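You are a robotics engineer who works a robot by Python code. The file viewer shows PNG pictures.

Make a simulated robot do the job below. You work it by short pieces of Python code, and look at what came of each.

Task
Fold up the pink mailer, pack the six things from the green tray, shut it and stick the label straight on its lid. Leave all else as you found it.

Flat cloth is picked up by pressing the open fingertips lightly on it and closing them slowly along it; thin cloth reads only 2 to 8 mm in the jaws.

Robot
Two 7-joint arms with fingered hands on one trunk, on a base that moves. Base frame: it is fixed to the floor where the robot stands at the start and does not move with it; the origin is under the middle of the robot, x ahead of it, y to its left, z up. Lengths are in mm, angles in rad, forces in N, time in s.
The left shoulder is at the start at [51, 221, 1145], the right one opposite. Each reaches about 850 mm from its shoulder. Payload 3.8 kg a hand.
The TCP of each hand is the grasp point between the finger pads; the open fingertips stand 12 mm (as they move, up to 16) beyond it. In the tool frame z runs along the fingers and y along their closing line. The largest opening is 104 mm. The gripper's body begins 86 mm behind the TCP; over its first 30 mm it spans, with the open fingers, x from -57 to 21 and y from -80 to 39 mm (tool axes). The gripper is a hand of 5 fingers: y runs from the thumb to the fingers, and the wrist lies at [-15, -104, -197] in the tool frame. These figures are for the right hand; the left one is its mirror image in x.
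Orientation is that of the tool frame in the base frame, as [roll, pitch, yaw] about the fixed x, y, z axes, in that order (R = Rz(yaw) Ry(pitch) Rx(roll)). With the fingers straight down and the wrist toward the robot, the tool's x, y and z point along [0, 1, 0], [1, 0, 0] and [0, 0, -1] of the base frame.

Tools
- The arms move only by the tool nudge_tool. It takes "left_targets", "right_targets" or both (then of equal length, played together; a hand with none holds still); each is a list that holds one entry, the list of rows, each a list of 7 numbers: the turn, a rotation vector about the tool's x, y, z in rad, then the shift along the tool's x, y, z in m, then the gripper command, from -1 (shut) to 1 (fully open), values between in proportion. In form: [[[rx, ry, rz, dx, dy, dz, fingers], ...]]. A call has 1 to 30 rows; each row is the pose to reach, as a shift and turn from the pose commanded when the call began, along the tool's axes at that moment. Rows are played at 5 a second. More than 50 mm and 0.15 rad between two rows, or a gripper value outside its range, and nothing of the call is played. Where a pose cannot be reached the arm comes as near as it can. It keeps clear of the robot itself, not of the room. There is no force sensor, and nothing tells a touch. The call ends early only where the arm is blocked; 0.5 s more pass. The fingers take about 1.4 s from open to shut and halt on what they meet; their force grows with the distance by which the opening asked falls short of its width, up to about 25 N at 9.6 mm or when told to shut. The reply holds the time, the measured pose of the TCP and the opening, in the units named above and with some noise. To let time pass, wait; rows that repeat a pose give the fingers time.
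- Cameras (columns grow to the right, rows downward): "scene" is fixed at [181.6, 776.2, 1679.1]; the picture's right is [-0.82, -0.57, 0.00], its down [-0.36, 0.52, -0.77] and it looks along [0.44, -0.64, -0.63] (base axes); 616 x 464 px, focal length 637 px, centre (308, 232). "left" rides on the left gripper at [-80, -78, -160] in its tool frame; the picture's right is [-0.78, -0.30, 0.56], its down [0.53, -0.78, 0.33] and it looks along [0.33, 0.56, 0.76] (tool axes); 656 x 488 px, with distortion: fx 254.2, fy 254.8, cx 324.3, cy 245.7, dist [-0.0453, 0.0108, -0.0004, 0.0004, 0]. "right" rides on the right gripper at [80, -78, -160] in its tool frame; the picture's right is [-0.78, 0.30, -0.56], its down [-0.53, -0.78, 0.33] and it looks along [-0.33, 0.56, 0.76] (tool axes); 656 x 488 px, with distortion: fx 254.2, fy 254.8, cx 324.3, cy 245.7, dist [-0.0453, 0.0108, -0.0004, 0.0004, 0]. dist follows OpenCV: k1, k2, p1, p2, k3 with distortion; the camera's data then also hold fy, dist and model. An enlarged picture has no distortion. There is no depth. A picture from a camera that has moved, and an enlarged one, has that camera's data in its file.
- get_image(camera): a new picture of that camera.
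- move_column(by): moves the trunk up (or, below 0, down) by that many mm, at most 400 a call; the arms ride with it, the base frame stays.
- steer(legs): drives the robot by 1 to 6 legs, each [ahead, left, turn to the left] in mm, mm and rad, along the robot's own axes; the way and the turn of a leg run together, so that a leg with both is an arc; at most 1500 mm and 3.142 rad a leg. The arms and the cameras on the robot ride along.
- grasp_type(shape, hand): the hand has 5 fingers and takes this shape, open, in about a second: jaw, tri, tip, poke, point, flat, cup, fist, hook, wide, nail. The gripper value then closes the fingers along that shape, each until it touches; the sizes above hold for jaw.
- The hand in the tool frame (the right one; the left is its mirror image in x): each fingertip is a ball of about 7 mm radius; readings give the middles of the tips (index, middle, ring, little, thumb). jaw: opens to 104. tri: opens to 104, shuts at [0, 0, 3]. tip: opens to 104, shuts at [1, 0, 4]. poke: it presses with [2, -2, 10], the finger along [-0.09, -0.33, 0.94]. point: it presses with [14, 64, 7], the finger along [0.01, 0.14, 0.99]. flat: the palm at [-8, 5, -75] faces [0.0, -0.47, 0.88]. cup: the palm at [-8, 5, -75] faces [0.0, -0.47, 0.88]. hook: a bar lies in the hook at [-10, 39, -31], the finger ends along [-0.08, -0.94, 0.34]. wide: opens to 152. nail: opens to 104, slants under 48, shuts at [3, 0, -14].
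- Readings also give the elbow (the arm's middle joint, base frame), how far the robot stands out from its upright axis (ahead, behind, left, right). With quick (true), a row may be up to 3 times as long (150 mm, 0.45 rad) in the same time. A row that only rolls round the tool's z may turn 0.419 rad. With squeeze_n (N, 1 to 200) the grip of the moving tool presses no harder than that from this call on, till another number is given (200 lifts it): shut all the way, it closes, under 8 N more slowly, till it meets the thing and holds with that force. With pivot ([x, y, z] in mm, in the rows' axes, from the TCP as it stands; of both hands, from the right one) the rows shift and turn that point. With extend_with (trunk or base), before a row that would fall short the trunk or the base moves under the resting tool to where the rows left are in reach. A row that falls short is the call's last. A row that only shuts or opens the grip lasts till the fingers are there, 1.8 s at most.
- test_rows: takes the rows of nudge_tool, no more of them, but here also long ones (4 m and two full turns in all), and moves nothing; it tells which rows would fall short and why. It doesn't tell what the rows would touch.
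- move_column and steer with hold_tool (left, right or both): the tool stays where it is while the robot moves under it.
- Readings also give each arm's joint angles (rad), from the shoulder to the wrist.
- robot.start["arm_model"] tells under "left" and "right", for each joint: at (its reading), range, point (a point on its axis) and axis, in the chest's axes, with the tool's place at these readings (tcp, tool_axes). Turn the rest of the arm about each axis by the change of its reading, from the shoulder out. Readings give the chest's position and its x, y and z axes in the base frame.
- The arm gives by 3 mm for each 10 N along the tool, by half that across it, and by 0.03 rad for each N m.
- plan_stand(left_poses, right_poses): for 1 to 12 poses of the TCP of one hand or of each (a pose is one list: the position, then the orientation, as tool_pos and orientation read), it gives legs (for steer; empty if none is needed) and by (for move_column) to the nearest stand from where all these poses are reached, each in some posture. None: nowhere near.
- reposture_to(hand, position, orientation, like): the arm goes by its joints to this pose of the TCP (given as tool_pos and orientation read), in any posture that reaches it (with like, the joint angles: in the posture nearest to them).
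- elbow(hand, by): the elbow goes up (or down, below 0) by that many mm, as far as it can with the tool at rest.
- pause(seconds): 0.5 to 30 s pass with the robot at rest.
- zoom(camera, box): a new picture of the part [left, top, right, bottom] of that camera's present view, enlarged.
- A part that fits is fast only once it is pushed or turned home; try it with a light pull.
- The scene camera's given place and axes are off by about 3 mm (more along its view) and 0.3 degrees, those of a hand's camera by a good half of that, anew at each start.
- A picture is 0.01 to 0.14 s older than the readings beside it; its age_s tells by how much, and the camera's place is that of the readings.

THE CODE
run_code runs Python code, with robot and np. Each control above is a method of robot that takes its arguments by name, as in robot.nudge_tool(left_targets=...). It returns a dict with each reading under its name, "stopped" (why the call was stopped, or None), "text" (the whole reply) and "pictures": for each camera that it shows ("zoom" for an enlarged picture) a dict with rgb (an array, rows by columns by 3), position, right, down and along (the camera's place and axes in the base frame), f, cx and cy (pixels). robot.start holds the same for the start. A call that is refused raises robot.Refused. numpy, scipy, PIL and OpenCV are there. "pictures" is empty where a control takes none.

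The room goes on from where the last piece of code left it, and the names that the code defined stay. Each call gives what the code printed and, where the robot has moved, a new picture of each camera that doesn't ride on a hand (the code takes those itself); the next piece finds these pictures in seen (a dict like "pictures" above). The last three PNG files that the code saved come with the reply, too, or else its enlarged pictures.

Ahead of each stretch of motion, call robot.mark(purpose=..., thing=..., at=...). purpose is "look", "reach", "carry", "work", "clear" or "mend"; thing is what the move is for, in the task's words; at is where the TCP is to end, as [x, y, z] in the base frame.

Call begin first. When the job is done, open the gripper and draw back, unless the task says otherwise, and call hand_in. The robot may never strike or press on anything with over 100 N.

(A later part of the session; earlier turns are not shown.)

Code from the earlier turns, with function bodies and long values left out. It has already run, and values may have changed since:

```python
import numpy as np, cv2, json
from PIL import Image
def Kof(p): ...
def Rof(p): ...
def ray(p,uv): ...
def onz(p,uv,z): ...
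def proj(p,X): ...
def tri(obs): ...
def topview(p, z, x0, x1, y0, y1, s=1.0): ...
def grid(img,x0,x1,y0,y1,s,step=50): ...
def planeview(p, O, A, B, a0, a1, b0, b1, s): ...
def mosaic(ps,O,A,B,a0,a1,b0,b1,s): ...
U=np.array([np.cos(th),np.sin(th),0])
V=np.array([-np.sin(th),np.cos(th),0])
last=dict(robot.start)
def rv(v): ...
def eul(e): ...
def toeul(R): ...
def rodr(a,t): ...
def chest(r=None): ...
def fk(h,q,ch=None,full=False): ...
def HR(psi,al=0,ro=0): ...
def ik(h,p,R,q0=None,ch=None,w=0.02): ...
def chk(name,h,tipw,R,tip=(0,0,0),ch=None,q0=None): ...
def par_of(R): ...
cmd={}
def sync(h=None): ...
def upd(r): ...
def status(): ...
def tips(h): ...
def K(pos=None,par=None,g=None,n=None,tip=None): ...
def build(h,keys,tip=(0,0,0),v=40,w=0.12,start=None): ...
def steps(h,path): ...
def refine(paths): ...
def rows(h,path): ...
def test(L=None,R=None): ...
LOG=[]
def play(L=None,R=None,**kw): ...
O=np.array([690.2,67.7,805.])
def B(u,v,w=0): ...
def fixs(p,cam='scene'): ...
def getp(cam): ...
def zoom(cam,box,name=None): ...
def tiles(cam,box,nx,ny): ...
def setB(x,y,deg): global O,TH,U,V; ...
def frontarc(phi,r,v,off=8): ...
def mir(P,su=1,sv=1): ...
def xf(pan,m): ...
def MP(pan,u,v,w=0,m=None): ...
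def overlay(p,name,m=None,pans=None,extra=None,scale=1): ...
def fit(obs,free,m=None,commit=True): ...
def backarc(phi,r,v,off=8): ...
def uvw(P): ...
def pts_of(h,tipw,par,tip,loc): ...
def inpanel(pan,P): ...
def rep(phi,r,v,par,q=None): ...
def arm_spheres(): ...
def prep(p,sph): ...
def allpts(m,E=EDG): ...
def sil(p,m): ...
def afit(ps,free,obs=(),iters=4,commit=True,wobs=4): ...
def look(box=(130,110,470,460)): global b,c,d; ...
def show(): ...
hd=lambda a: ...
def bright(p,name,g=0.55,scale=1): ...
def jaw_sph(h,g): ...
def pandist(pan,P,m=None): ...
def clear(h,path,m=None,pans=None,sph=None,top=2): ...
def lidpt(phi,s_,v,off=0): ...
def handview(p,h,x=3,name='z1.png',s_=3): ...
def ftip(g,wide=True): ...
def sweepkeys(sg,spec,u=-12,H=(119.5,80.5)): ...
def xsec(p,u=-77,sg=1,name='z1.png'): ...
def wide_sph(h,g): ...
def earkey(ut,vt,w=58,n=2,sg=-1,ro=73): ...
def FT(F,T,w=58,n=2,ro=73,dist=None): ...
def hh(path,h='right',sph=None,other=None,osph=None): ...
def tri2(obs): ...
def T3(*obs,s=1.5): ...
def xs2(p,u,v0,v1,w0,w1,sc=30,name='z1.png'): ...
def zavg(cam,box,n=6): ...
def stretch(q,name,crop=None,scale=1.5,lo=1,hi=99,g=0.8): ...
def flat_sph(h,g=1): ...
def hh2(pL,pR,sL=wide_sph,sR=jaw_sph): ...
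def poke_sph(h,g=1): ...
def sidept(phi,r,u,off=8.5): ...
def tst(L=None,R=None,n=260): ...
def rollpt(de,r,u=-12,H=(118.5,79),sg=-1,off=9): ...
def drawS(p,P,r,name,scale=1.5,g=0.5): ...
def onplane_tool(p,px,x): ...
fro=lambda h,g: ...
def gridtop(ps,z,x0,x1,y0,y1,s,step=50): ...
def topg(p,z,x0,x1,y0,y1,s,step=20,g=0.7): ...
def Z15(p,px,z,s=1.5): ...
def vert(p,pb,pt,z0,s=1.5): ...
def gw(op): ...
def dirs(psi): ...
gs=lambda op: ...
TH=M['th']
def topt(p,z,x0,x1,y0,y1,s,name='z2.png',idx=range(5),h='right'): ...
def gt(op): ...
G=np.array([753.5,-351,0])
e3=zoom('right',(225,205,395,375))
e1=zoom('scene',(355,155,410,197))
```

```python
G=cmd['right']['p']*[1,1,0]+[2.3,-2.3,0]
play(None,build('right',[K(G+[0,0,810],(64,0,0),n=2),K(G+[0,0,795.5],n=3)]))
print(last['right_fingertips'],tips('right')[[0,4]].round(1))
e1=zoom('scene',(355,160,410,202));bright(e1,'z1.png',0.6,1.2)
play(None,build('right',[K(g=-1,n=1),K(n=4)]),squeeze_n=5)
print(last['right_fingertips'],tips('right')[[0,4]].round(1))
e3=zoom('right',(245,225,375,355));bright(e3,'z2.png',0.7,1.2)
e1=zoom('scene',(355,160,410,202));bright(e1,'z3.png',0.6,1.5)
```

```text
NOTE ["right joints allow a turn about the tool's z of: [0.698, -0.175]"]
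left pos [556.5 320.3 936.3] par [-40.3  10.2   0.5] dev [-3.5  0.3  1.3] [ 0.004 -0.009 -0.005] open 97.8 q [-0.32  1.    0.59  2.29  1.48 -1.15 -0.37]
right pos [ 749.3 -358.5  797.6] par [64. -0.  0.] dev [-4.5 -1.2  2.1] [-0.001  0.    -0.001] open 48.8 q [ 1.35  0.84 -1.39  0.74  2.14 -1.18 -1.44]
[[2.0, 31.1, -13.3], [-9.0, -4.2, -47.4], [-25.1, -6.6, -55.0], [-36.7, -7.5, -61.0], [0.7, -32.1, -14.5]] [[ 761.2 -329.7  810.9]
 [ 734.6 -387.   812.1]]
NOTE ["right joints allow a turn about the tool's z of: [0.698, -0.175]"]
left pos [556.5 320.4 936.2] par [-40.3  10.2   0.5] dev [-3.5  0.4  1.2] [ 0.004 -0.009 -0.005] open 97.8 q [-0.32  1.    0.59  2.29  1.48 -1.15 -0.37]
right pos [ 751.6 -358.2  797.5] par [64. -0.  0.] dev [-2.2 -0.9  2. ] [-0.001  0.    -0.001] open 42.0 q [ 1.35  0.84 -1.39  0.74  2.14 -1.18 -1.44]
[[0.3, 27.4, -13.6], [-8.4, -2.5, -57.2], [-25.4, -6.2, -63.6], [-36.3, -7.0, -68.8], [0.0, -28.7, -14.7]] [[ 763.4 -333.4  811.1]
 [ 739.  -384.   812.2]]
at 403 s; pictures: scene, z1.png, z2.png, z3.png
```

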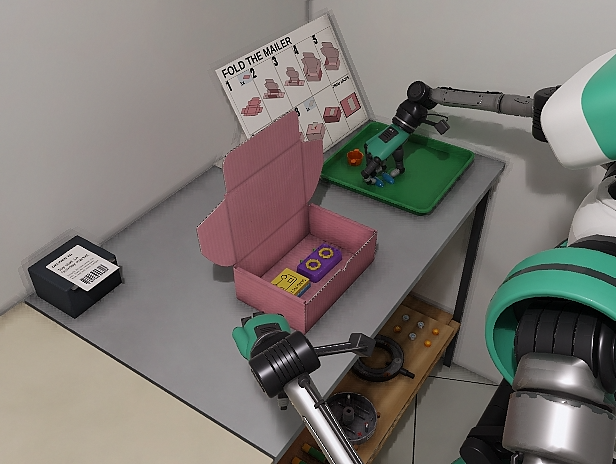

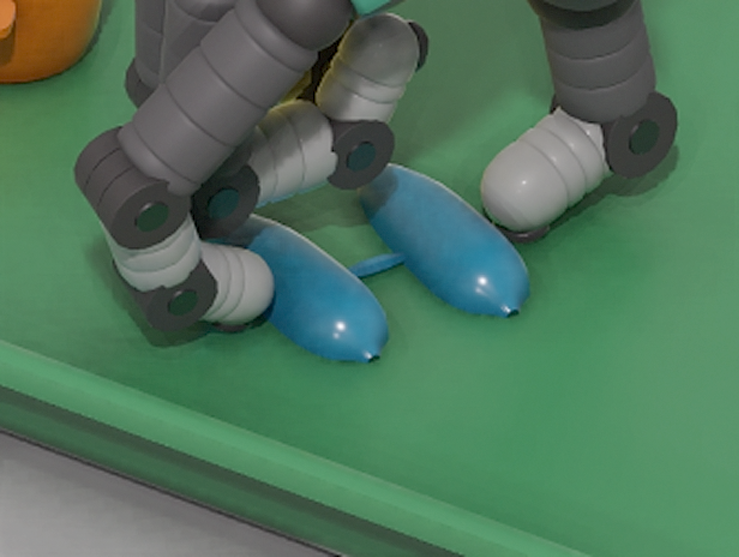

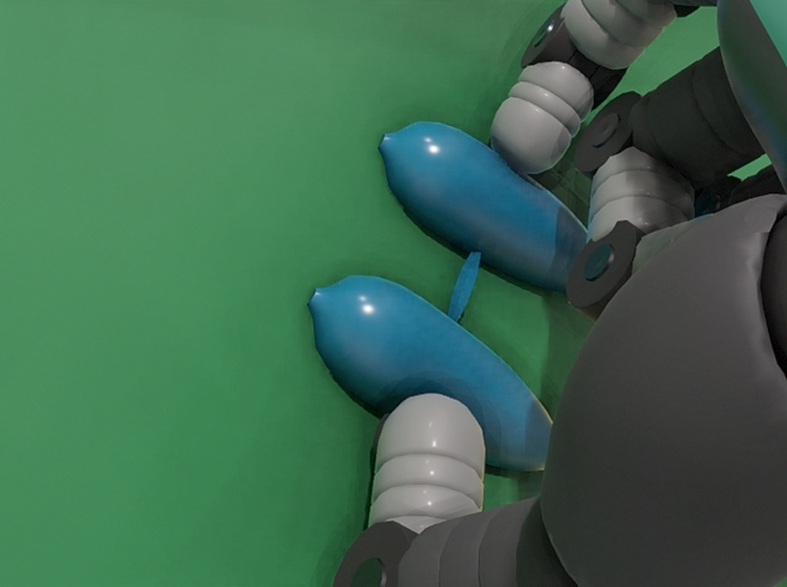

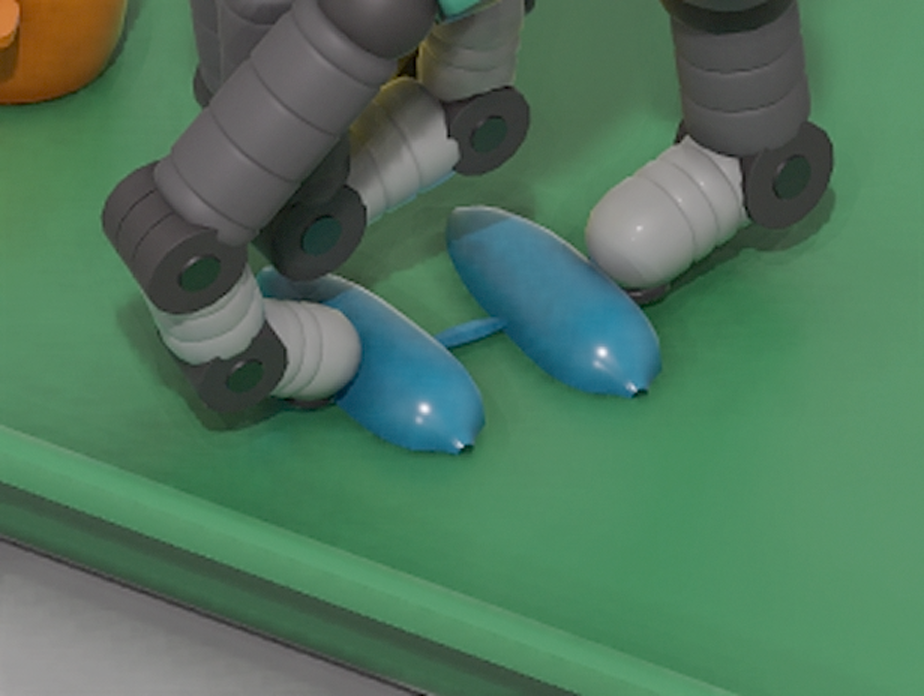

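```python
play(None,build('right',[K(G+[0,0,792],n=2),K(n=2)]))
print(last['right_fingertips'],tips('right')[[0,4]].round(1))
e1=zoom('scene',(355,160,410,202));bright(e1,'z1.png',0.6,1.2)
robot.mark(purpose='carry',thing='blue twin-float toy',at=list(map(float,B(-40,45,0))))
play(None,build('right',[K(G+[0,0,800],n=1),K(G+[0,0,808],n=1),K(G+[0,0,816],n=1)]))
print(last['right_fingertips'],tips('right')[[0,4]].round(1))
e3=zoom('right',(245,225,375,355));bright(e3,'z2.png',0.7,1.2)
e1=zoom('scene',(355,155,410,197));bright(e1,'z3.png',0.6,1.5)
```

```text
NOTE ["right joints allow a turn about the tool's z of: [0.698, -0.175]"]
left pos [555.9 320.7 936.9] par [-40.3  10.2   0.5] dev [-4.1  0.7  1.9] [ 0.004 -0.009 -0.005] open 97.8 q [-0.32  1.    0.59  2.28  1.48 -1.15 -0.37]
right pos [ 751.6 -358.3  797. ] par [63.9  0.1  0.1] dev [-2.2 -1.   5. ] [ 0.002  0.    -0.002] open 42.2 q [ 1.35  0.84 -1.39  0.74  2.14 -1.18 -1.44]
[[0.3, 27.4, -13.6], [-8.4, -2.5, -57.2], [-25.5, -6.4, -63.9], [-36.3, -7.0, -68.8], [0.0, -28.7, -14.7]] [[ 763.4 -333.6  810.6]
 [ 739.  -384.1  811.7]]
NOTE ["right joints allow a turn about the tool's z of: [3.316, -0.175]"]
left pos [557.7 320.5 937. ] par [-40.3  10.2   0.5] dev [-2.3  0.5  2. ] [ 0.004 -0.009 -0.005] open 97.8 q [-0.32  1.    0.59  2.29  1.48 -1.15 -0.37]
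right pos [ 751.7 -359.   818.3] par [64.1 -0.1  0.1] dev [-2.1 -1.7  2.3] [-0.001  0.002  0.001] open 30.6 q [ 1.38  0.87 -1.38  0.8   2.11 -1.19 -1.39]
[[1.8, 21.2, -14.4], [-8.9, -3.8, -49.3], [-25.1, -8.2, -56.0], [-36.9, -8.9, -62.7], [2.0, -22.6, -15.0]] [[ 759.4 -339.1  832.7]
 [ 740.1 -378.4  833.3]]
at 405 s; pictures: scene, z1.png, z2.png, z3.png
```

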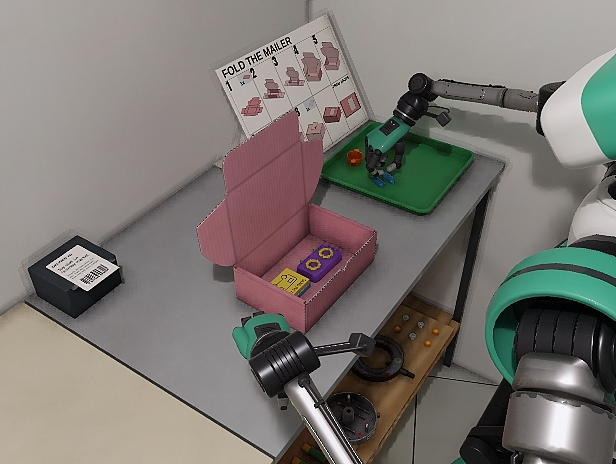

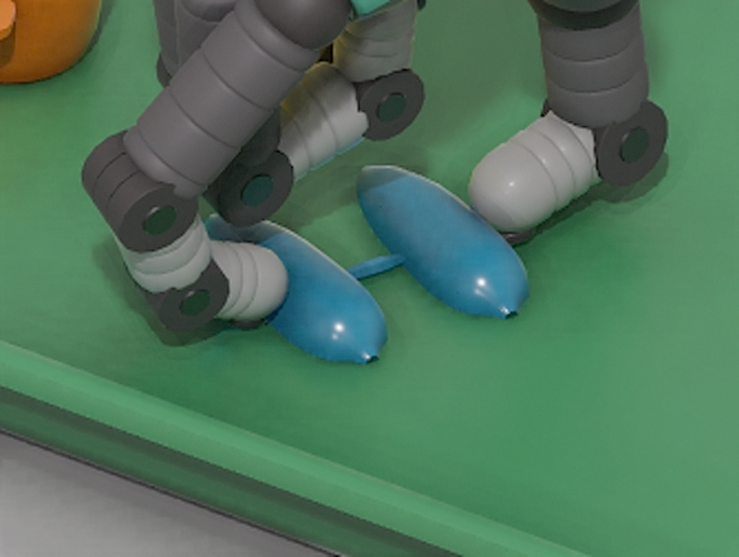

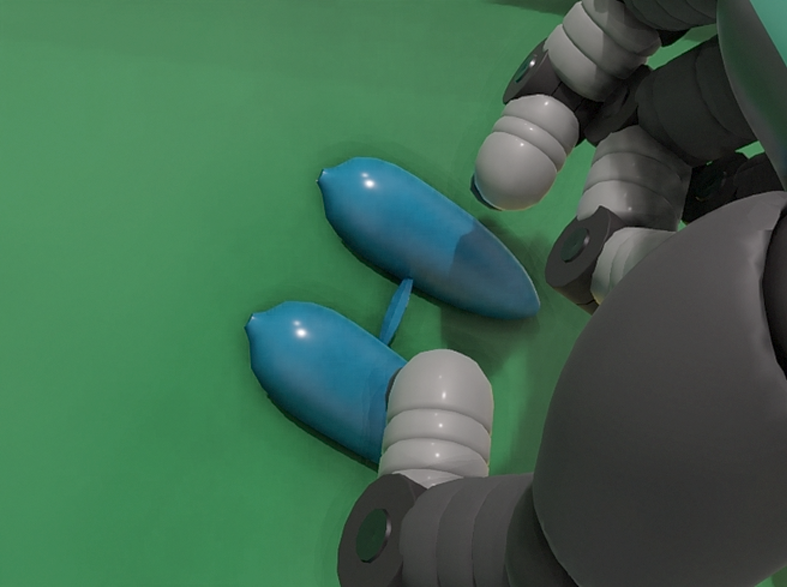

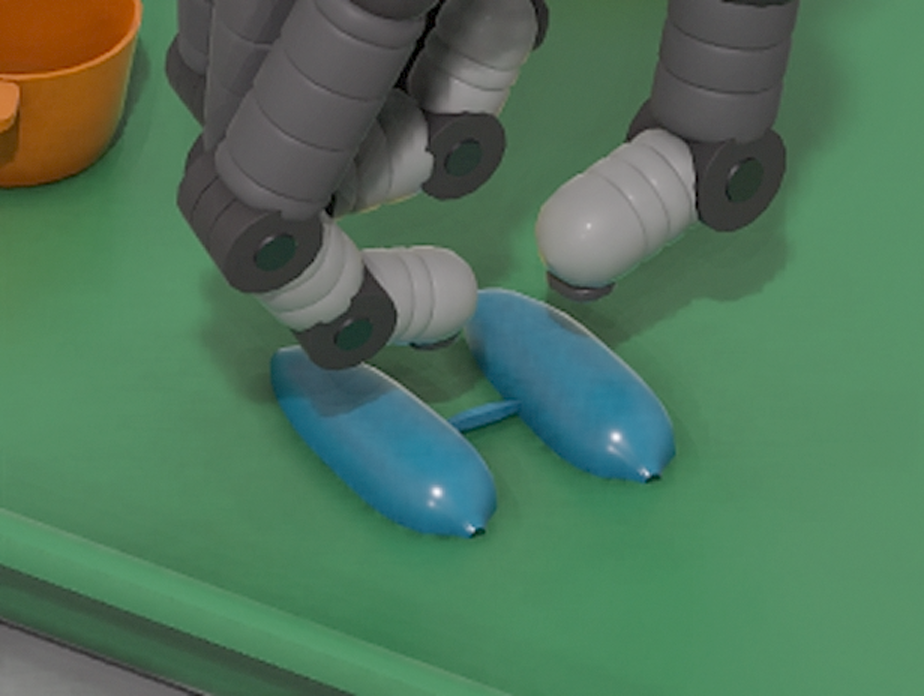

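```python
e3=zoom('right',(225,205,395,375));im1=topt(e3,805.5,700,810,-410,-300,6,None,idx=(0,4))
e1=zoom('scene',(355,155,410,197));im2=topt(e1,805.5,700,810,-410,-300,6,None,idx=(0,4))
Image.fromarray(np.hstack([im1,im2])).save('z1.png')
e1=zavg('scene',(362,160,398,187),3);stretch(e1,'z2.png',g=0.7)
e3=zoom('right',(285,245,355,325));bright(e3,'z3.png',0.7,1.5)
print(last['right_fingertips'])
```

```text
[[1.8, 21.2, -14.4], [-8.9, -3.8, -49.3], [-25.1, -8.2, -56.0], [-36.9, -8.9, -62.7], [2.0, -22.6, -15.0]]
at 406 s; pictures: z1.png, z2.png, z3.png
```

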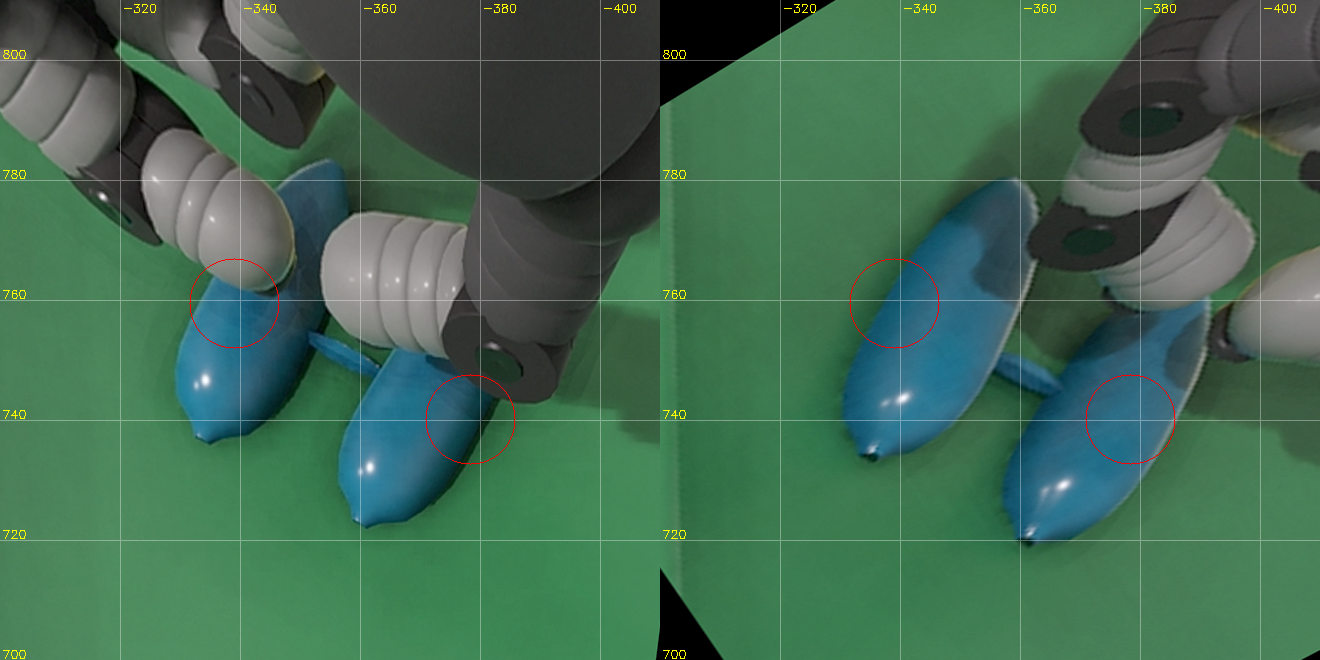

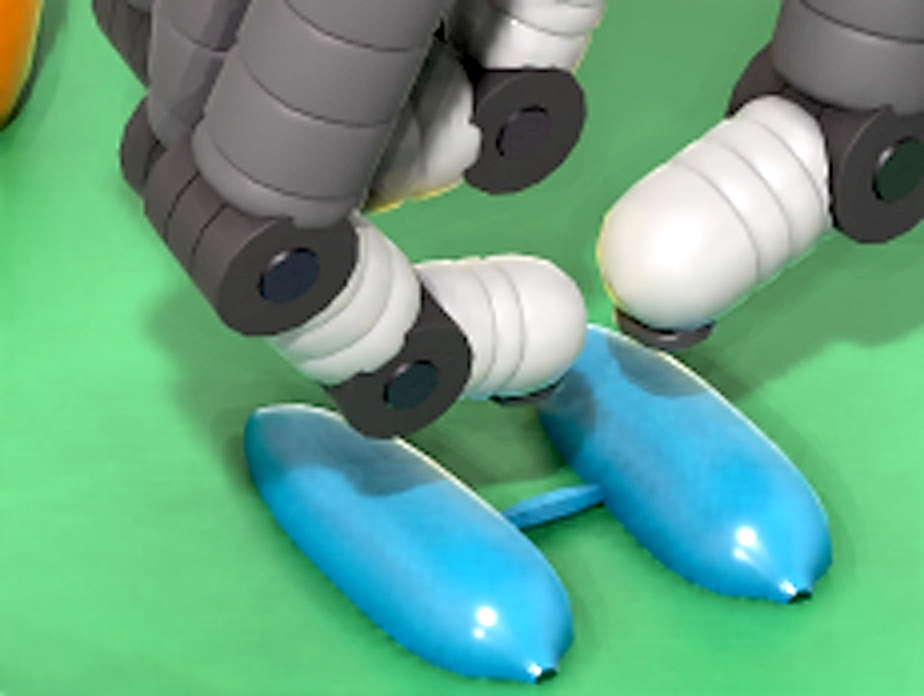

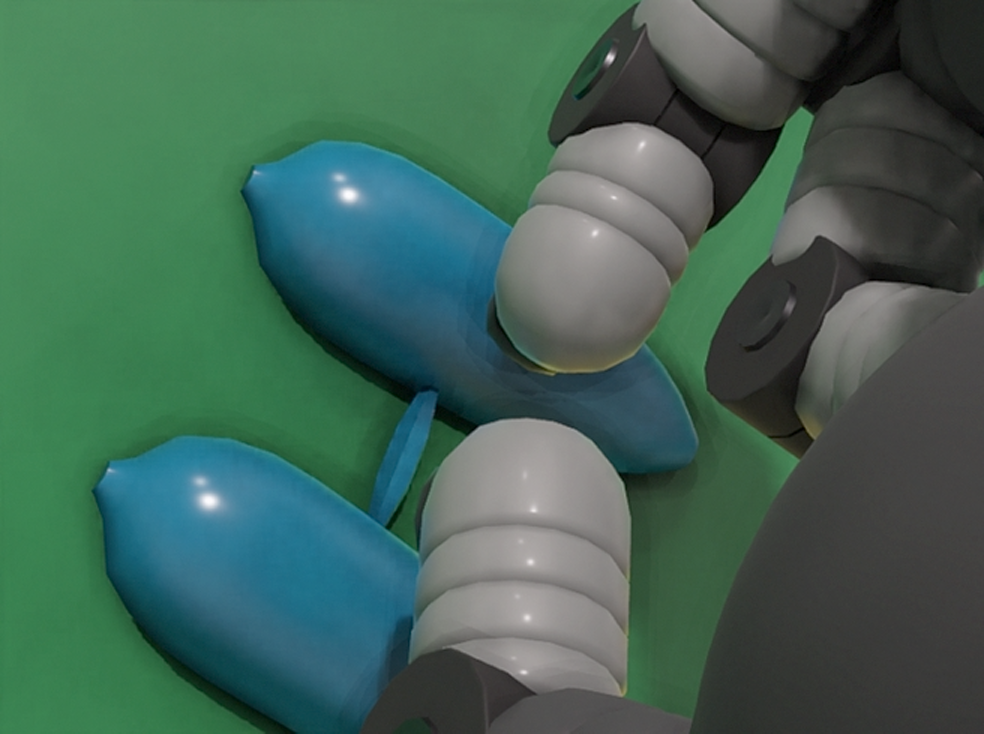

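```python
G=G+[-1.5,0.7,0]
robot.mark(purpose='mend',thing='blue twin-float toy',at=list(map(float,G+[0,0,797])))
play(None,build('right',[K(G+[0,0,814],g=gt(48),n=2),K(n=2),K(G+[0,0,803],n=1),K(G+[0,0,791],n=3)]),squeeze_n=200)
print(last['right_fingertips'],tips('right')[[0,4]].round(1))
play(None,build('right',[K(g=-1,n=1),K(n=5)]))
print(last['right_fingertips'],tips('right')[[0,4]].round(1))
e3=zoom('right',(265,235,365,335));bright(e3,'z2.png',0.7,1.2)
e1=zavg('scene',(360,163,404,196),3);stretch(e1,'z3.png',g=0.7)
```

```text
NOTE ["right joints allow a turn about the tool's z of: [0.698, -0.175]"]
left pos [554.3 320.7 935.5] par [-40.3  10.2   0.5] dev [-5.7  0.7  0.5] [ 0.004 -0.009 -0.005] open 97.8 q [-0.32  1.    0.6   2.29  1.48 -1.16 -0.36]
right pos [ 750.3 -358.4  797.9] par [63.8 -0.  -0.1] dev [-2.  -1.8  6.9] [-0.001 -0.002 -0.004] open 48.3 q [ 1.38  0.85 -1.44  0.76  2.17 -1.16 -1.44]
[[1.4, 30.7, -14.7], [-9.3, -4.7, -46.8], [-25.4, -8.5, -55.0], [-37.1, -9.2, -61.6], [0.8, -31.1, -13.9]] [[ 762.6 -330.2  812.6]
 [ 735.8 -385.9  811.8]]
NOTE ["right joints allow a turn about the tool's z of: [0.698, -0.175]"]
left pos [554.5 320.7 935.4] par [-40.3  10.2   0.5] dev [-5.5  0.7  0.4] [ 0.004 -0.009 -0.005] open 97.8 q [-0.32  1.    0.6   2.29  1.48 -1.16 -0.36]
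right pos [ 749.3 -356.1  797.7] par [63.8  0.3  0. ] dev [-3.   0.5  6.7] [ 0.004 -0.002 -0.004] open 43.4 q [ 1.37  0.86 -1.44  0.77  2.18 -1.15 -1.44]
[[0.6, 28.3, -13.9], [-9.1, -4.6, -57.2], [-24.9, -6.7, -63.1], [-35.9, -6.6, -68.8], [0.5, -28.0, -14.0]] [[ 761.2 -330.5  811.7]
 [ 736.5 -381.1  811.6]]
at 410 s; pictures: scene, z2.png, z3.png
```

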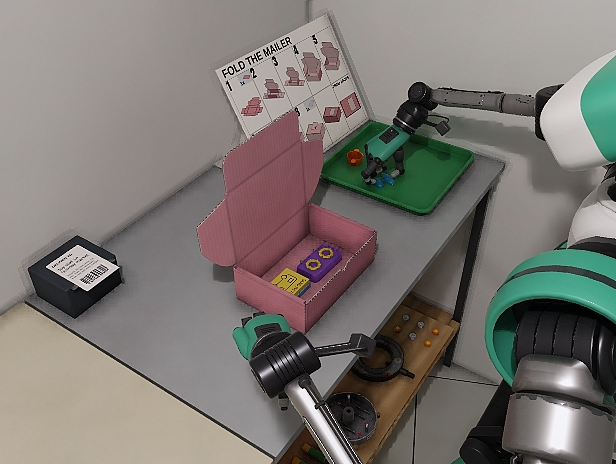

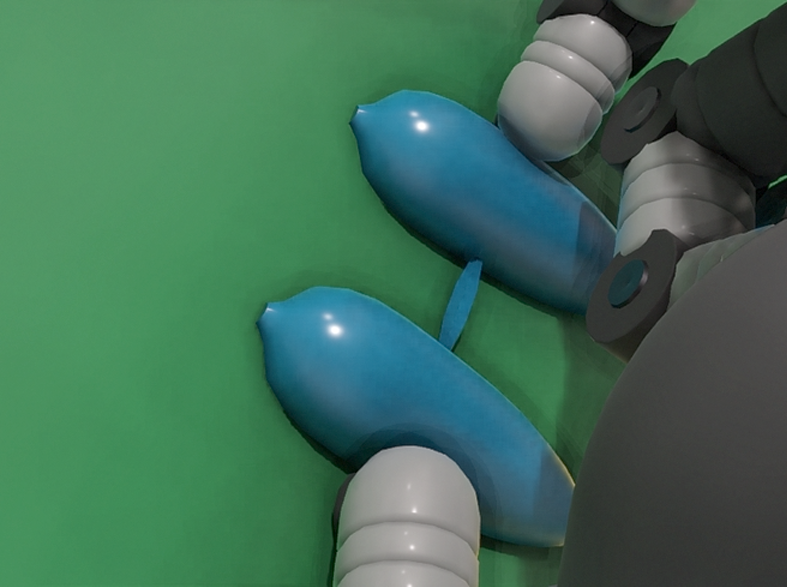

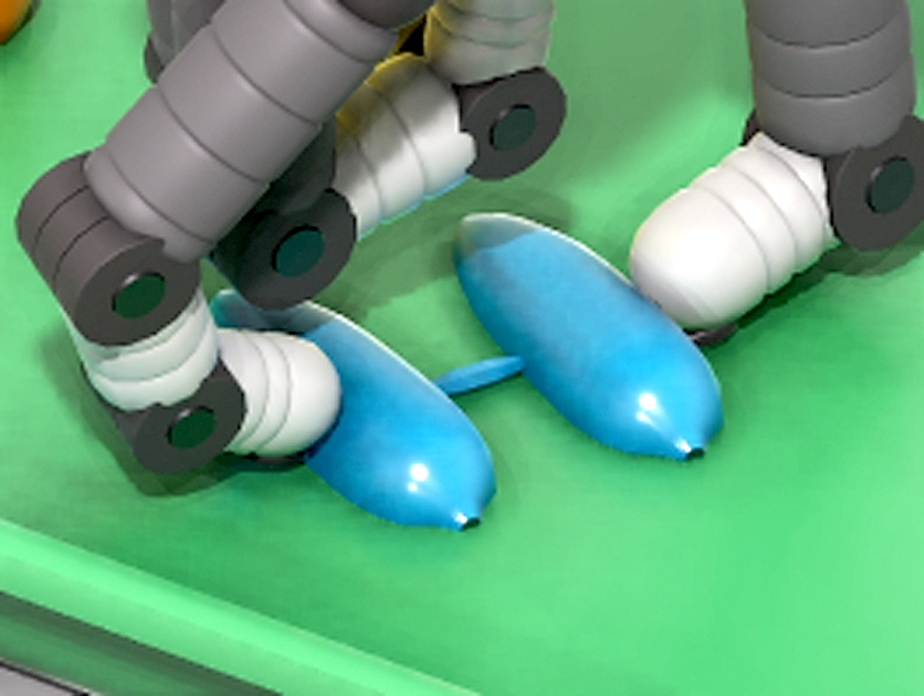

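```python
import time, inspect
status()
print(cmd)
```

```text
left pos [554.5 320.7 935.4] par [-40.3  10.2   0.5] dev [-5.5  0.7  0.4] [ 0.004 -0.009 -0.005] open 97.8 q [-0.32  1.    0.6   2.29  1.48 -1.16 -0.36]
right pos [ 749.3 -356.1  797.7] par [63.8  0.3  0. ] dev [-3.   0.5  6.7] [ 0.004 -0.002 -0.004] open 43.4 q [ 1.37  0.86 -1.44  0.77  2.18 -1.15 -1.44]
{'left': {'p': array([560., 320., 935.]), 'R': array([[ 0.643,  0.754,  0.133],
       [ 0.766, -0.633, -0.112],
       [-0.   ,  0.174, -0.985]]), 'g': np.float64(0.30000000000000004)}, 'right': {'p': array([ 752.3, -356.6,  791. ]), 'R': array([[-0.899,  0.438,  0.   ],
       [ 0.438,  0.899,  0.   ],
       [ 0.   ,  0.   , -1.   ]]), 'g': np.float64(-1.0)}}
at 410 s; pictures: none, as the robot has not moved
```

```python
robot.mark(purpose="carry", thing="blue twin-shell toy", at=[752.3,-356.6,822])
p0=cmd['right']['p'].copy()
R_=build('right',[K(p0+[0,0,8],n=2),K(p0+[0,0,16],n=2),K(p0+[0,0,31],n=2)])
r=play(None,R_)
status()
print(tips('right'))
p=getp('right')
z1=zoom('right',[200,180,440,360],'z1.png')
bright(z1,'z1.png',0.7)
```

```text
NOTE ["right joints allow a turn about the tool's z of: [3.316, -0.175]"]
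left pos [556.  319.3 935.5] par [-40.3  10.2   0.5] dev [-4.  -0.7  0.5] [ 0.004 -0.009 -0.005] open 97.8 q [-0.32  1.    0.6   2.29  1.48 -1.16 -0.36]
right pos [ 750.9 -356.7  824.5] par [64.  -0.1  0.1] dev [-1.4 -0.1  2.5] [-0.001  0.002 -0.001] open 39.7 q [ 1.42  0.9  -1.43  0.84  2.14 -1.18 -1.38]
left pos [556.  319.3 935.5] par [-40.3  10.2   0.5] dev [-4.  -0.7  0.5] [ 0.004 -0.009 -0.005] open 97.8 q [-0.32  1.    0.6   2.29  1.48 -1.16 -0.36]
right pos [ 750.9 -356.7  824.5] par [64.  -0.1  0.1] dev [-1.4 -0.1  2.5] [-0.001  0.002 -0.001] open 39.7 q [ 1.42  0.9  -1.43  0.84  2.14 -1.18 -1.38]
[[ 762.81  -330.997  838.356]
 [ 757.086 -362.624  883.396]
 [ 771.619 -370.938  890.781]
 [ 781.449 -379.073  895.374]
 [ 736.921 -381.008  838.546]]
at 412 s; pictures: scene, z1.png
```

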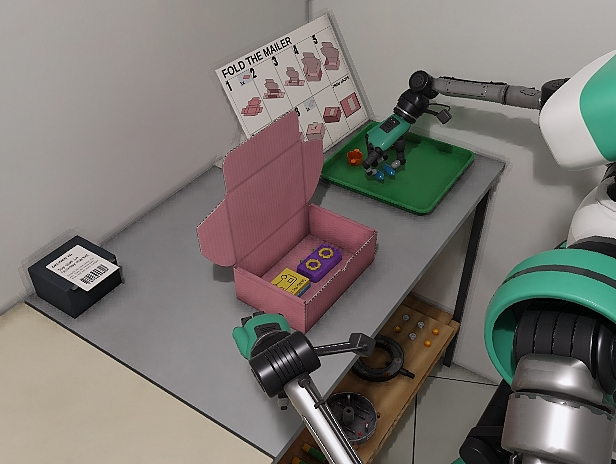

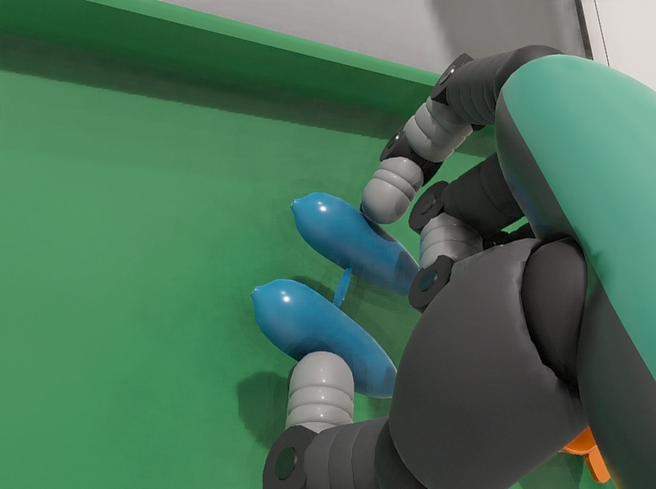

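```python
zs=zoom('scene',[340,130,420,190],'z2.png')
bright(zs,'z2.png',0.7)
for z in (808,835):
    print(z,[np.round(onz(z1,px,z),1) for px in [(292,205),(253,293)]])
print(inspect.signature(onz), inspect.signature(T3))
```

```text
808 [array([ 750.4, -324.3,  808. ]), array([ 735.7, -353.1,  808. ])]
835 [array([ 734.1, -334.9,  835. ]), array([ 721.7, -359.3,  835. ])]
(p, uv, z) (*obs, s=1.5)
at 412 s; pictures: z2.png
```

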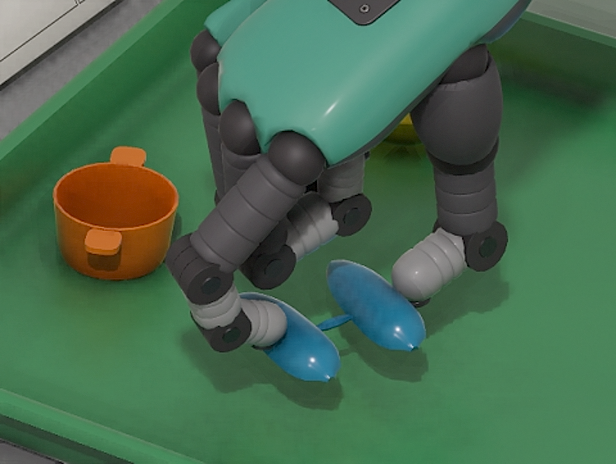

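```python
print(T3((z1,(292,205)),(zs,(329,378)),s=1))
print(T3((z1,(253,293)),(zs,(414,347)),s=1))
print(T3((z1,(343,287)),(zs,(335,322)),s=1))
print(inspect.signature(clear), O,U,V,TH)
import types
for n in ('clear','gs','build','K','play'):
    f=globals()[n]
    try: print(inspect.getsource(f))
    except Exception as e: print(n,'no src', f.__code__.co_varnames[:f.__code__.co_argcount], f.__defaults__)
```

```text
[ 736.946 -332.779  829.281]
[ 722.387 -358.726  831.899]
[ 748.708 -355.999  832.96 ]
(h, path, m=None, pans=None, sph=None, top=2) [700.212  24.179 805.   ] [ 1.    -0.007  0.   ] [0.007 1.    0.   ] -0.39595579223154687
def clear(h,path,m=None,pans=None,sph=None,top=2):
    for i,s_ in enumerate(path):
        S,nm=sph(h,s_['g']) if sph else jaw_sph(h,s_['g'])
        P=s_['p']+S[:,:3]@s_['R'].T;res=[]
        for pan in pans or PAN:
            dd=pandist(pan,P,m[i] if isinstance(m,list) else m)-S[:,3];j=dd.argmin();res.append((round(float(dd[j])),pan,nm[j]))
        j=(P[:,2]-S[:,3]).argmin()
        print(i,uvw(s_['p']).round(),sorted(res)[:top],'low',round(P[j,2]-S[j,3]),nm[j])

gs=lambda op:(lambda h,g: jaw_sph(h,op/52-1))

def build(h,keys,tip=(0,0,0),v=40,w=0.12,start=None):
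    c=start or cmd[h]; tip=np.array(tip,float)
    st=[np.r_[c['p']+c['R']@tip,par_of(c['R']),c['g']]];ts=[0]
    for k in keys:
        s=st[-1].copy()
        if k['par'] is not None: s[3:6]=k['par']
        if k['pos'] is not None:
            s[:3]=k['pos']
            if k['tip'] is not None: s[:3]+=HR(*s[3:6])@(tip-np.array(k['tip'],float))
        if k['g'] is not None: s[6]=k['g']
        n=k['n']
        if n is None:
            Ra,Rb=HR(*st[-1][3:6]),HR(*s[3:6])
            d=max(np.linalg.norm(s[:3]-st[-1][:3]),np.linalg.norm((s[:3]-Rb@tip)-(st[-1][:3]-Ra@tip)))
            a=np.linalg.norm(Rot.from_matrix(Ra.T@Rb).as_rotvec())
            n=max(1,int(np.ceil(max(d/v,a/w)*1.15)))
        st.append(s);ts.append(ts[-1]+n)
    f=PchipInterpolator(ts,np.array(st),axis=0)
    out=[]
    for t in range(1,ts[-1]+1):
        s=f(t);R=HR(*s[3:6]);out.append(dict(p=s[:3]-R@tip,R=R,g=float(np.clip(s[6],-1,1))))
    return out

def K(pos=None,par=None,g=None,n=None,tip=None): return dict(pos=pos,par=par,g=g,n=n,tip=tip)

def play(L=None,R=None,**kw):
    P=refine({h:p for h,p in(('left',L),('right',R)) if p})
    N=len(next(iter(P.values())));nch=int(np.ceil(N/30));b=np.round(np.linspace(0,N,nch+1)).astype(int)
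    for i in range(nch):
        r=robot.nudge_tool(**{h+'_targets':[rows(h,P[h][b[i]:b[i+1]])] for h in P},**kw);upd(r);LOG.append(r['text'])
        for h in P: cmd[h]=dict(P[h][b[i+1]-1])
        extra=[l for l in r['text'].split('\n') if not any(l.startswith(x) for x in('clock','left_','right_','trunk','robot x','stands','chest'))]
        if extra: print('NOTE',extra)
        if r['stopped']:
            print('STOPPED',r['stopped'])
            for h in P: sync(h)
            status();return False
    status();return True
at 412 s; pictures: none, as the robot has not moved
```

```python
Pt=B(-44,45,0)
keys=[K([742,-325,875],(66,0,0),n=3),K([700,-200,915],(76,0,0),n=5),K([665,-20,910],(87,0,0),n=6),K([Pt[0]+2,Pt[1]-3,875],(89.6,0,0),n=4),K([Pt[0]+3,Pt[1],825],(89.6,0,0),n=3)]
R_=build('right',keys)
print(tst(None,R_))
clear('right',R_,sph=gs(44))
```

```text
every row is in reach
0 [  52. -373.   38.] [(157, 'flR', 'f0mid'), (196, 'oR', 'f0mid')] low 831 f1tip
1 [  49. -362.   56.] [(141, 'flR', 'f0mid'), (185, 'oR', 'f0mid')] low 849 f1tip
2 [  44. -349.   70.] [(125, 'flR', 'f0mid'), (173, 'oR', 'f0mid')] low 864 f1tip
3 [  38. -331.   81.] [(108, 'flR', 'f0mid'), (158, 'oR', 'f0mid')] low 875 f1tip
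4 [  29. -308.   92.] [(87, 'flR', 'f1mid'), (138, 'oR', 'f0mid')] low 886 f1tip
5 [  19. -281.  101.] [(63, 'flR', 'f3mid'), (116, 'oR', 'f0mid')] low 895 f1tip
6 [  10. -252.  108.] [(38, 'flR', 'f3mid'), (93, 'oR', 'f0dist')] low 901 f1tip
7 [   1. -224.  110.] [(28, 'flR', 'f3mid'), (69, 'oR', 'f0tip')] low 904 f1tip
8 [  -6. -195.  110.] [(35, 'flR', 'f3mid'), (43, 'oR', 'f0tip')] low 903 f1tip
9 [ -13. -164.  109.] [(23, 'oR', 'f0tip'), (23, 'sR', 'f0tip')] low 903 f1tip
10 [ -20. -133.  109.] [(21, 'iR', 'f1tip'), (21, 'sR', 'f1tip')] low 902 f1tip
11 [ -26. -101.  108.] [(21, 'oR', 'thtip'), (21, 'sR', 'thtip')] low 901 f1tip
12 [-31. -71. 106.] [(22, 'iR', 'thtip'), (22, 'sR', 'thtip')] low 900 f1tip
13 [-35. -44. 105.] [(39, 'front', 'f0tip'), (41, 'iR', 'thtip')] low 898 f1tip
14 [-37. -17. 101.] [(34, 'front', 'f0tip'), (64, 'iR', 'thtip')] low 894 f1tip
15 [-40.  10.  93.] [(28, 'front', 'f0tip'), (66, 'iL', 'f0dist')] low 886 f1tip
16 [-41.  32.  82.] [(24, 'front', 'f0tip'), (42, 'iL', 'f1dist')] low 875 f1tip
17 [-42.  42.  70.] [(23, 'front', 'f0dist'), (29, 'iL', 'f2dist')] low 864 f1tip
18 [-42.  44.  56.] [(21, 'iL', 'f0mid'), (21, 'sL', 'f0mid')] low 850 f1tip
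19 [-42.  45.  39.] [(17, 'iL', 'f0mid'), (17, 'sL', 'f0mid')] low 833 f1tip
20 [-41.  45.  20.] [(8, 'base', 'f1tip'), (17, 'iL', 'f0mid')] low 814 f1tip
at 412 s; pictures: scene
```

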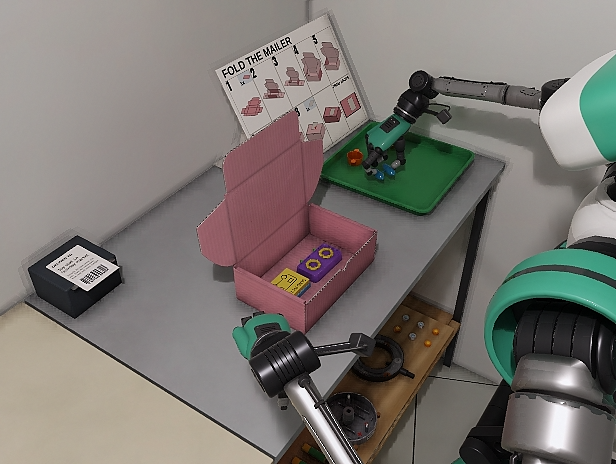

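```python
Pt=B(-44,38,0)
robot.mark(purpose="carry", thing="blue twin-shell toy", at=[Pt[0],Pt[1],800])
keys=[K([738,-325,875],(66,0,0),n=3),K([690,-200,915],(76,0,0),n=5),K([663,-25,910],(87,0,0),n=6),K([Pt[0]+2,Pt[1]-3,875],(89.6,0,0),n=4),K([Pt[0]+2,Pt[1],818],(89.6,0,0),n=3)]
R_=build('right',keys)
play(None,R_)
print(tips('right'))
z1=zoom('right',[160,140,480,380],'z1.png');bright(z1,'z1.png',0.7)
```

```text
NOTE ["right joints allow a turn about the tool's z of: [3.491, -1.222]"]
left pos [556.3 319.4 935.3] par [-40.3  10.2   0.5] dev [-3.7 -0.6  0.3] [ 0.004 -0.009 -0.005] open 97.8 q [-0.32  1.    0.6   2.29  1.48 -1.16 -0.36]
right pos [657.9  61.4 820.3] par [89.4  0.   0.1] dev [-0.6 -1.1  2.3] [ 0.001  0.001 -0.004] open 0.0 q [ 1.48  0.45 -1.61  1.42  1.81 -0.88 -0.76]
[[653.845  64.234 835.106]
 [666.513  57.678 872.489]
 [683.677  53.491 879.97 ]
 [692.578  52.893 885.96 ]
 [656.353  55.507 836.098]]
at 417 s; pictures: scene, z1.png
```

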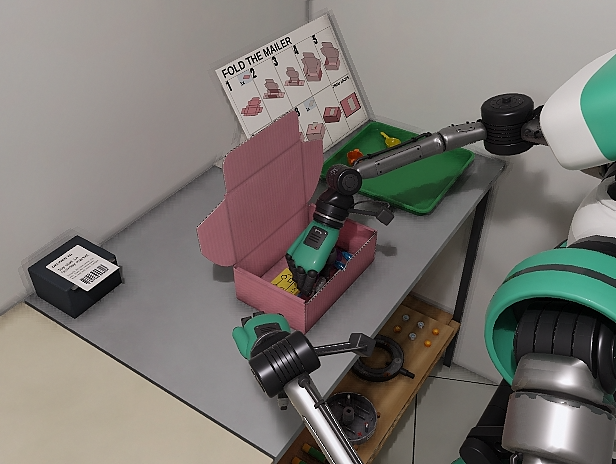

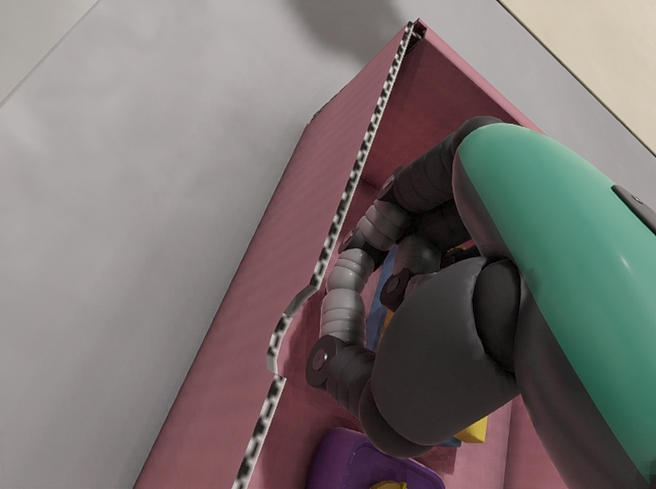

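```python
zs=zoom('scene',[280,215,390,298],'z2.png');bright(zs,'z2.png',0.7)
zt=zoom('scene',[310,110,490,245],'z3.png')
p=getp('right');bright(p,'z1.png',0.7)
print(LOG[-1][:1500])
```

```text
clock: 416.5
left_tool_pos: [556.3, 319.4, 935.3]
left_orientation: [2.963, -0.009, 0.868]
left_opening: 97.8
left_shape: wide
left_fingertips: [[-6.0, 56.4, 4.1], [10.5, 55.7, 3.5], [28.0, 56.4, 0.1], [42.2, 52.2, -16.5], [0.9, -56.9, 2.4]]
left_joint angles: [-0.323, 0.995, 0.597, 2.288, 1.48, -1.157, -0.365]
left_elbow: [159.1, 501.2, 1001.9]
right_tool_pos: [657.9, 61.4, 820.3]
right_orientation: [3.141, -0.001, 3.131]
right_opening: 0.0
right_shape: nail
right_fingertips: [[4.1, 2.8, -14.8], [-8.6, -3.6, -52.2], [-25.8, -7.6, -59.7], [-34.7, -8.1, -65.7], [1.5, -5.9, -15.8]]
right_joint angles: [1.475, 0.447, -1.609, 1.419, 1.808, -0.881, -0.757]
right_elbow: [467.8, -291.5, 1078.4]
right joints allow a turn about the tool's z of: [3.491, -1.222]
trunk travel left (down, up): [-223.0, 233.0]
robot x, y, heading: [150.8, 25.5, -0.003]
stands out: [572.0, 343.0, 550.0, 388.0]
chest position: [163.3, 24.5, 1152.7]
chest axes: [[0.9897, -0.0001, -0.1431], [0.0001, 1.0, -0.0001], [0.1431, 0.0001, 0.9897]]
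at 417 s; pictures: z2.png, z3.png, z1.png
```

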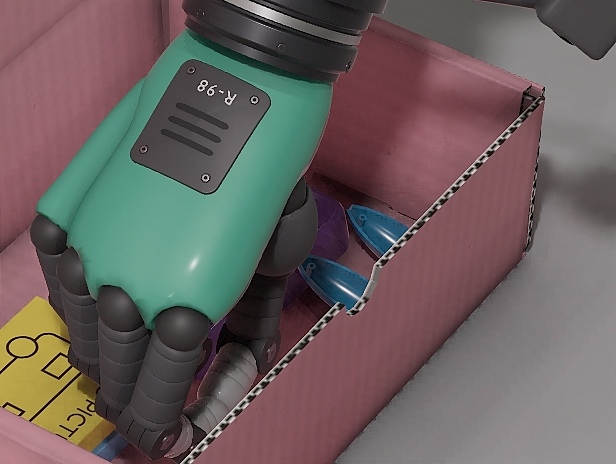

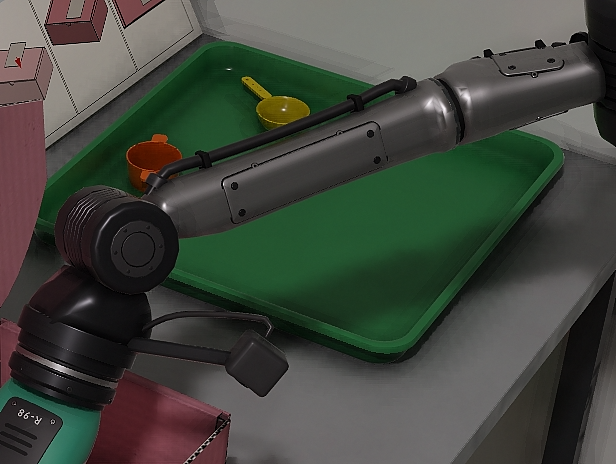

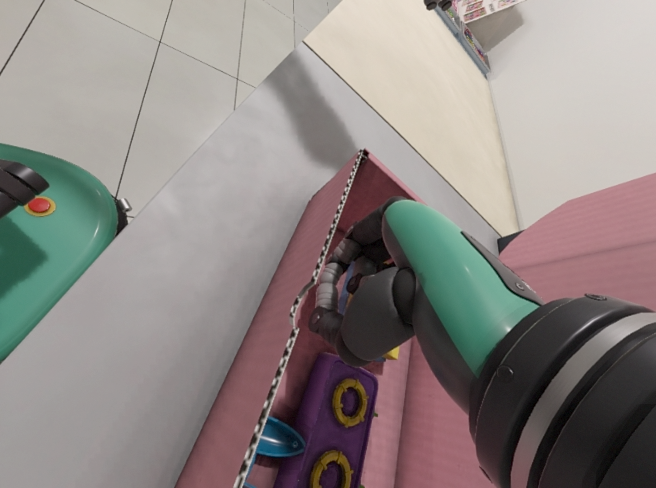

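```python
keys=[K([659,58,875],(88,0,0),g=-0.8,n=3),K([664,-10,925],(78,0,0),g=-0.4,n=3),K([680,-220,930],(50,0,0),g=0.1,n=6),K([760,-345,910],(30,0,0),g=0.5,n=4),K([825,-388,885],(20,0,0),g=0.6,n=4)]
R_=build('right',keys)
print(tst(None,R_))
clear('right',R_)
zs=zoom('scene',[320,120,400,180],'z2.png')
print(Z15(zs,(0,0),820,s=1))
```

```text
every row is in reach
0 [-42.  37.  33.] [(21, 'base', 'f1tip'), (21, 'front', 'f0mid')] low 826 f1tip
1 [-42.  36.  52.] [(22, 'front', 'f0mid'), (38, 'iL', 'f0mid')] low 845 f1tip
2 [-41.  34.  70.] [(24, 'front', 'f0dist'), (44, 'iL', 'f0mid')] low 864 f1tip
3 [-40.  21.  90.] [(27, 'front', 'f0tip'), (64, 'iL', 'f0mid')] low 884 f1tip
4 [-38.  -5. 110.] [(40, 'front', 'f0tip'), (73, 'lid', 'f3mid')] low 904 f1tip
5 [-36. -34. 120.] [(47, 'front', 'thtip'), (63, 'iR', 'thtip')] low 914 f1tip
6 [-34. -64. 122.] [(41, 'iR', 'thtip'), (41, 'sR', 'thtip')] low 915 f1tip
7 [-32. -98. 123.] [(35, 'iR', 'thtip'), (35, 'oR', 'thtip')] low 916 f1tip
8 [ -29. -135.  124.] [(34, 'iR', 'f1tip'), (34, 'sR', 'f1tip')] low 917 f1tip
9 [ -27. -173.  124.] [(40, 'oR', 'f0tip'), (40, 'sR', 'f0tip')] low 918 f1tip
10 [ -23. -210.  125.] [(44, 'flR', 'f3mid'), (63, 'oR', 'f0tip')] low 918 f1tip
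11 [ -19. -244.  125.] [(60, 'flR', 'f3mid'), (92, 'oR', 'f0tip')] low 918 f1tip
12 [  -6. -279.  123.] [(78, 'flR', 'f0mid'), (123, 'oR', 'f0tip')] low 916 f1tip
13 [  15. -315.  118.] [(93, 'flR', 'f0mid'), (156, 'oR', 'f0tip')] low 911 f1tip
14 [  41. -347.  111.] [(120, 'flR', 'f0mid'), (187, 'oR', 'f0dist')] low 905 f1tip
15 [  62. -369.  105.] [(145, 'flR', 'f0mid'), (210, 'oR', 'f0dist')] low 898 f1tip
16 [  80. -384.   99.] [(166, 'flR', 'f0mid'), (229, 'oR', 'f0dist')] low 893 f1tip
17 [  97. -398.   93.] [(182, 'flR', 'cam'), (240, 'lid', 'cam')] low 887 f1tip
18 [ 113. -407.   87.] [(177, 'flR', 'cam'), (238, 'lid', 'cam')] low 880 f1tip
19 [ 128. -411.   80.] [(171, 'flR', 'cam'), (233, 'lid', 'cam')] low 874 f1tip
[1020.125 -493.583  820.   ]
at 417 s; pictures: scene, z2.png
```

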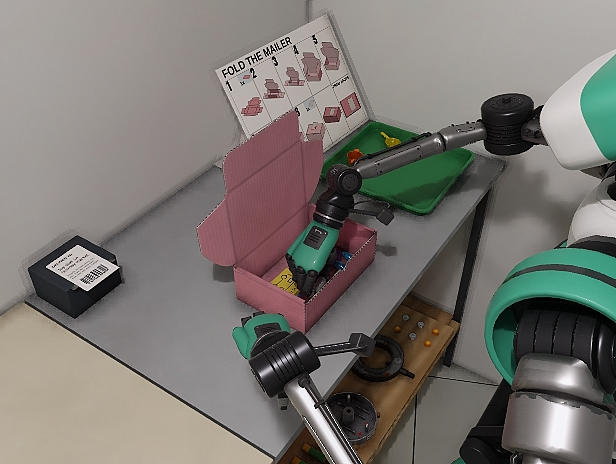

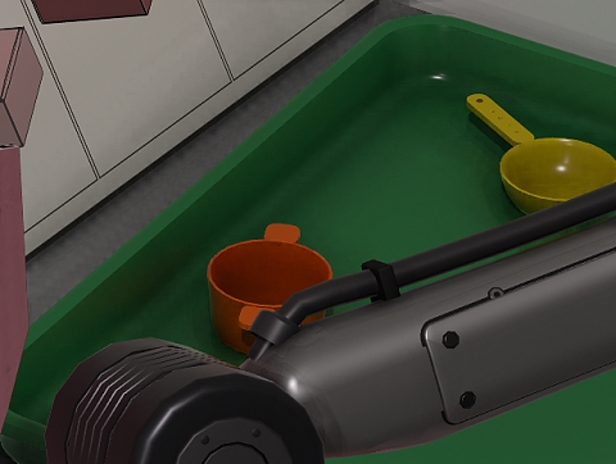

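```python
for px in [(25,258),(200,125),(375,5)]: print('card foot',Z15(zs,px,803,s=1).round(1))
for px in [(25,325),(200,170),(375,28)]: print('tray rim outer',Z15(zs,px,819,s=1).round(1))
print('pot',Z15(zs,(269,272),828,s=1).round(1))
```

```text
card foot [ 934.7 -380.9  803. ]
card foot [ 932. -486.  803.]
card foot [ 924.3 -591.9  803. ]
tray rim outer [ 899.1 -326.7  819. ]
tray rim outer [ 902.9 -438.3  819. ]
tray rim outer [ 902.6 -552.9  819. ]
pot [ 844.3 -385.2  828. ]
at 417 s; pictures: none, as the robot has not moved
```

```python
robot.mark(purpose="reach", thing="orange pot", at=[845,-386,822])
keys=[K([659,58,875],(88,0,0),g=-0.8,n=3),K([664,-10,925],(78,0,0),g=-0.4,n=3),K([680,-220,930],(50,0,0),g=0.1,n=6),K([760,-345,910],(30,0,0),g=0.6,n=4),K([835,-386,875],(20,0,0),g=1,n=4)]
R_=build('right',keys)
play(None,R_)
r=robot.grasp_type(shape='tip',hand='right');upd(r);cmd['right']['g']=1
status();print(tips('right'))
z1=zoom('right',[160,140,480,380],'z1.png');bright(z1,'z1.png',0.7)
zs=zoom('scene',[280,215,390,298],'z2.png');bright(zs,'z2.png',0.7)
zt=zoom('scene',[320,120,400,180],'z3.png')
```

```text
NOTE ["right joints allow a turn about the tool's z of: [1.745, -0.175]"]
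left pos [556.5 319.5 935.1] par [-40.3  10.1   0.5] dev [-3.5 -0.5  0.1] [ 0.006 -0.007 -0.005] open 97.8 q [-0.32  1.    0.6   2.29  1.48 -1.16 -0.36]
right pos [ 833.  -388.3  875.8] par [19.8 -0.3  0.5] dev [-2.  -2.3  0.8] [ 0.006  0.008 -0.004] open 99.3 q [ 1.56  0.85 -1.51  0.81  1.84 -0.88 -0.51]
left pos [556.1 319.3 935.3] par [-40.3  10.2   0.5] dev [-3.9 -0.7  0.3] [ 0.004 -0.009 -0.005] open 97.8 q [-0.32  1.    0.6   2.29  1.48 -1.16 -0.36]
right pos [ 833.  -387.1  876.3] par [19.8 -0.1  0.2] dev [-2.  -1.1  1.3] [ 0.002  0.003 -0.004] open 99.2 q [ 1.56  0.85 -1.51  0.82  1.84 -0.87 -0.5 ]
[[ 888.991 -367.279  874.545]
 [ 832.613 -396.     924.284]
 [ 835.474 -413.06   931.541]
 [ 837.388 -423.656  937.514]
 [ 777.875 -406.703  873.952]]
at 422 s; pictures: scene, z1.png, z2.png, z3.png
```

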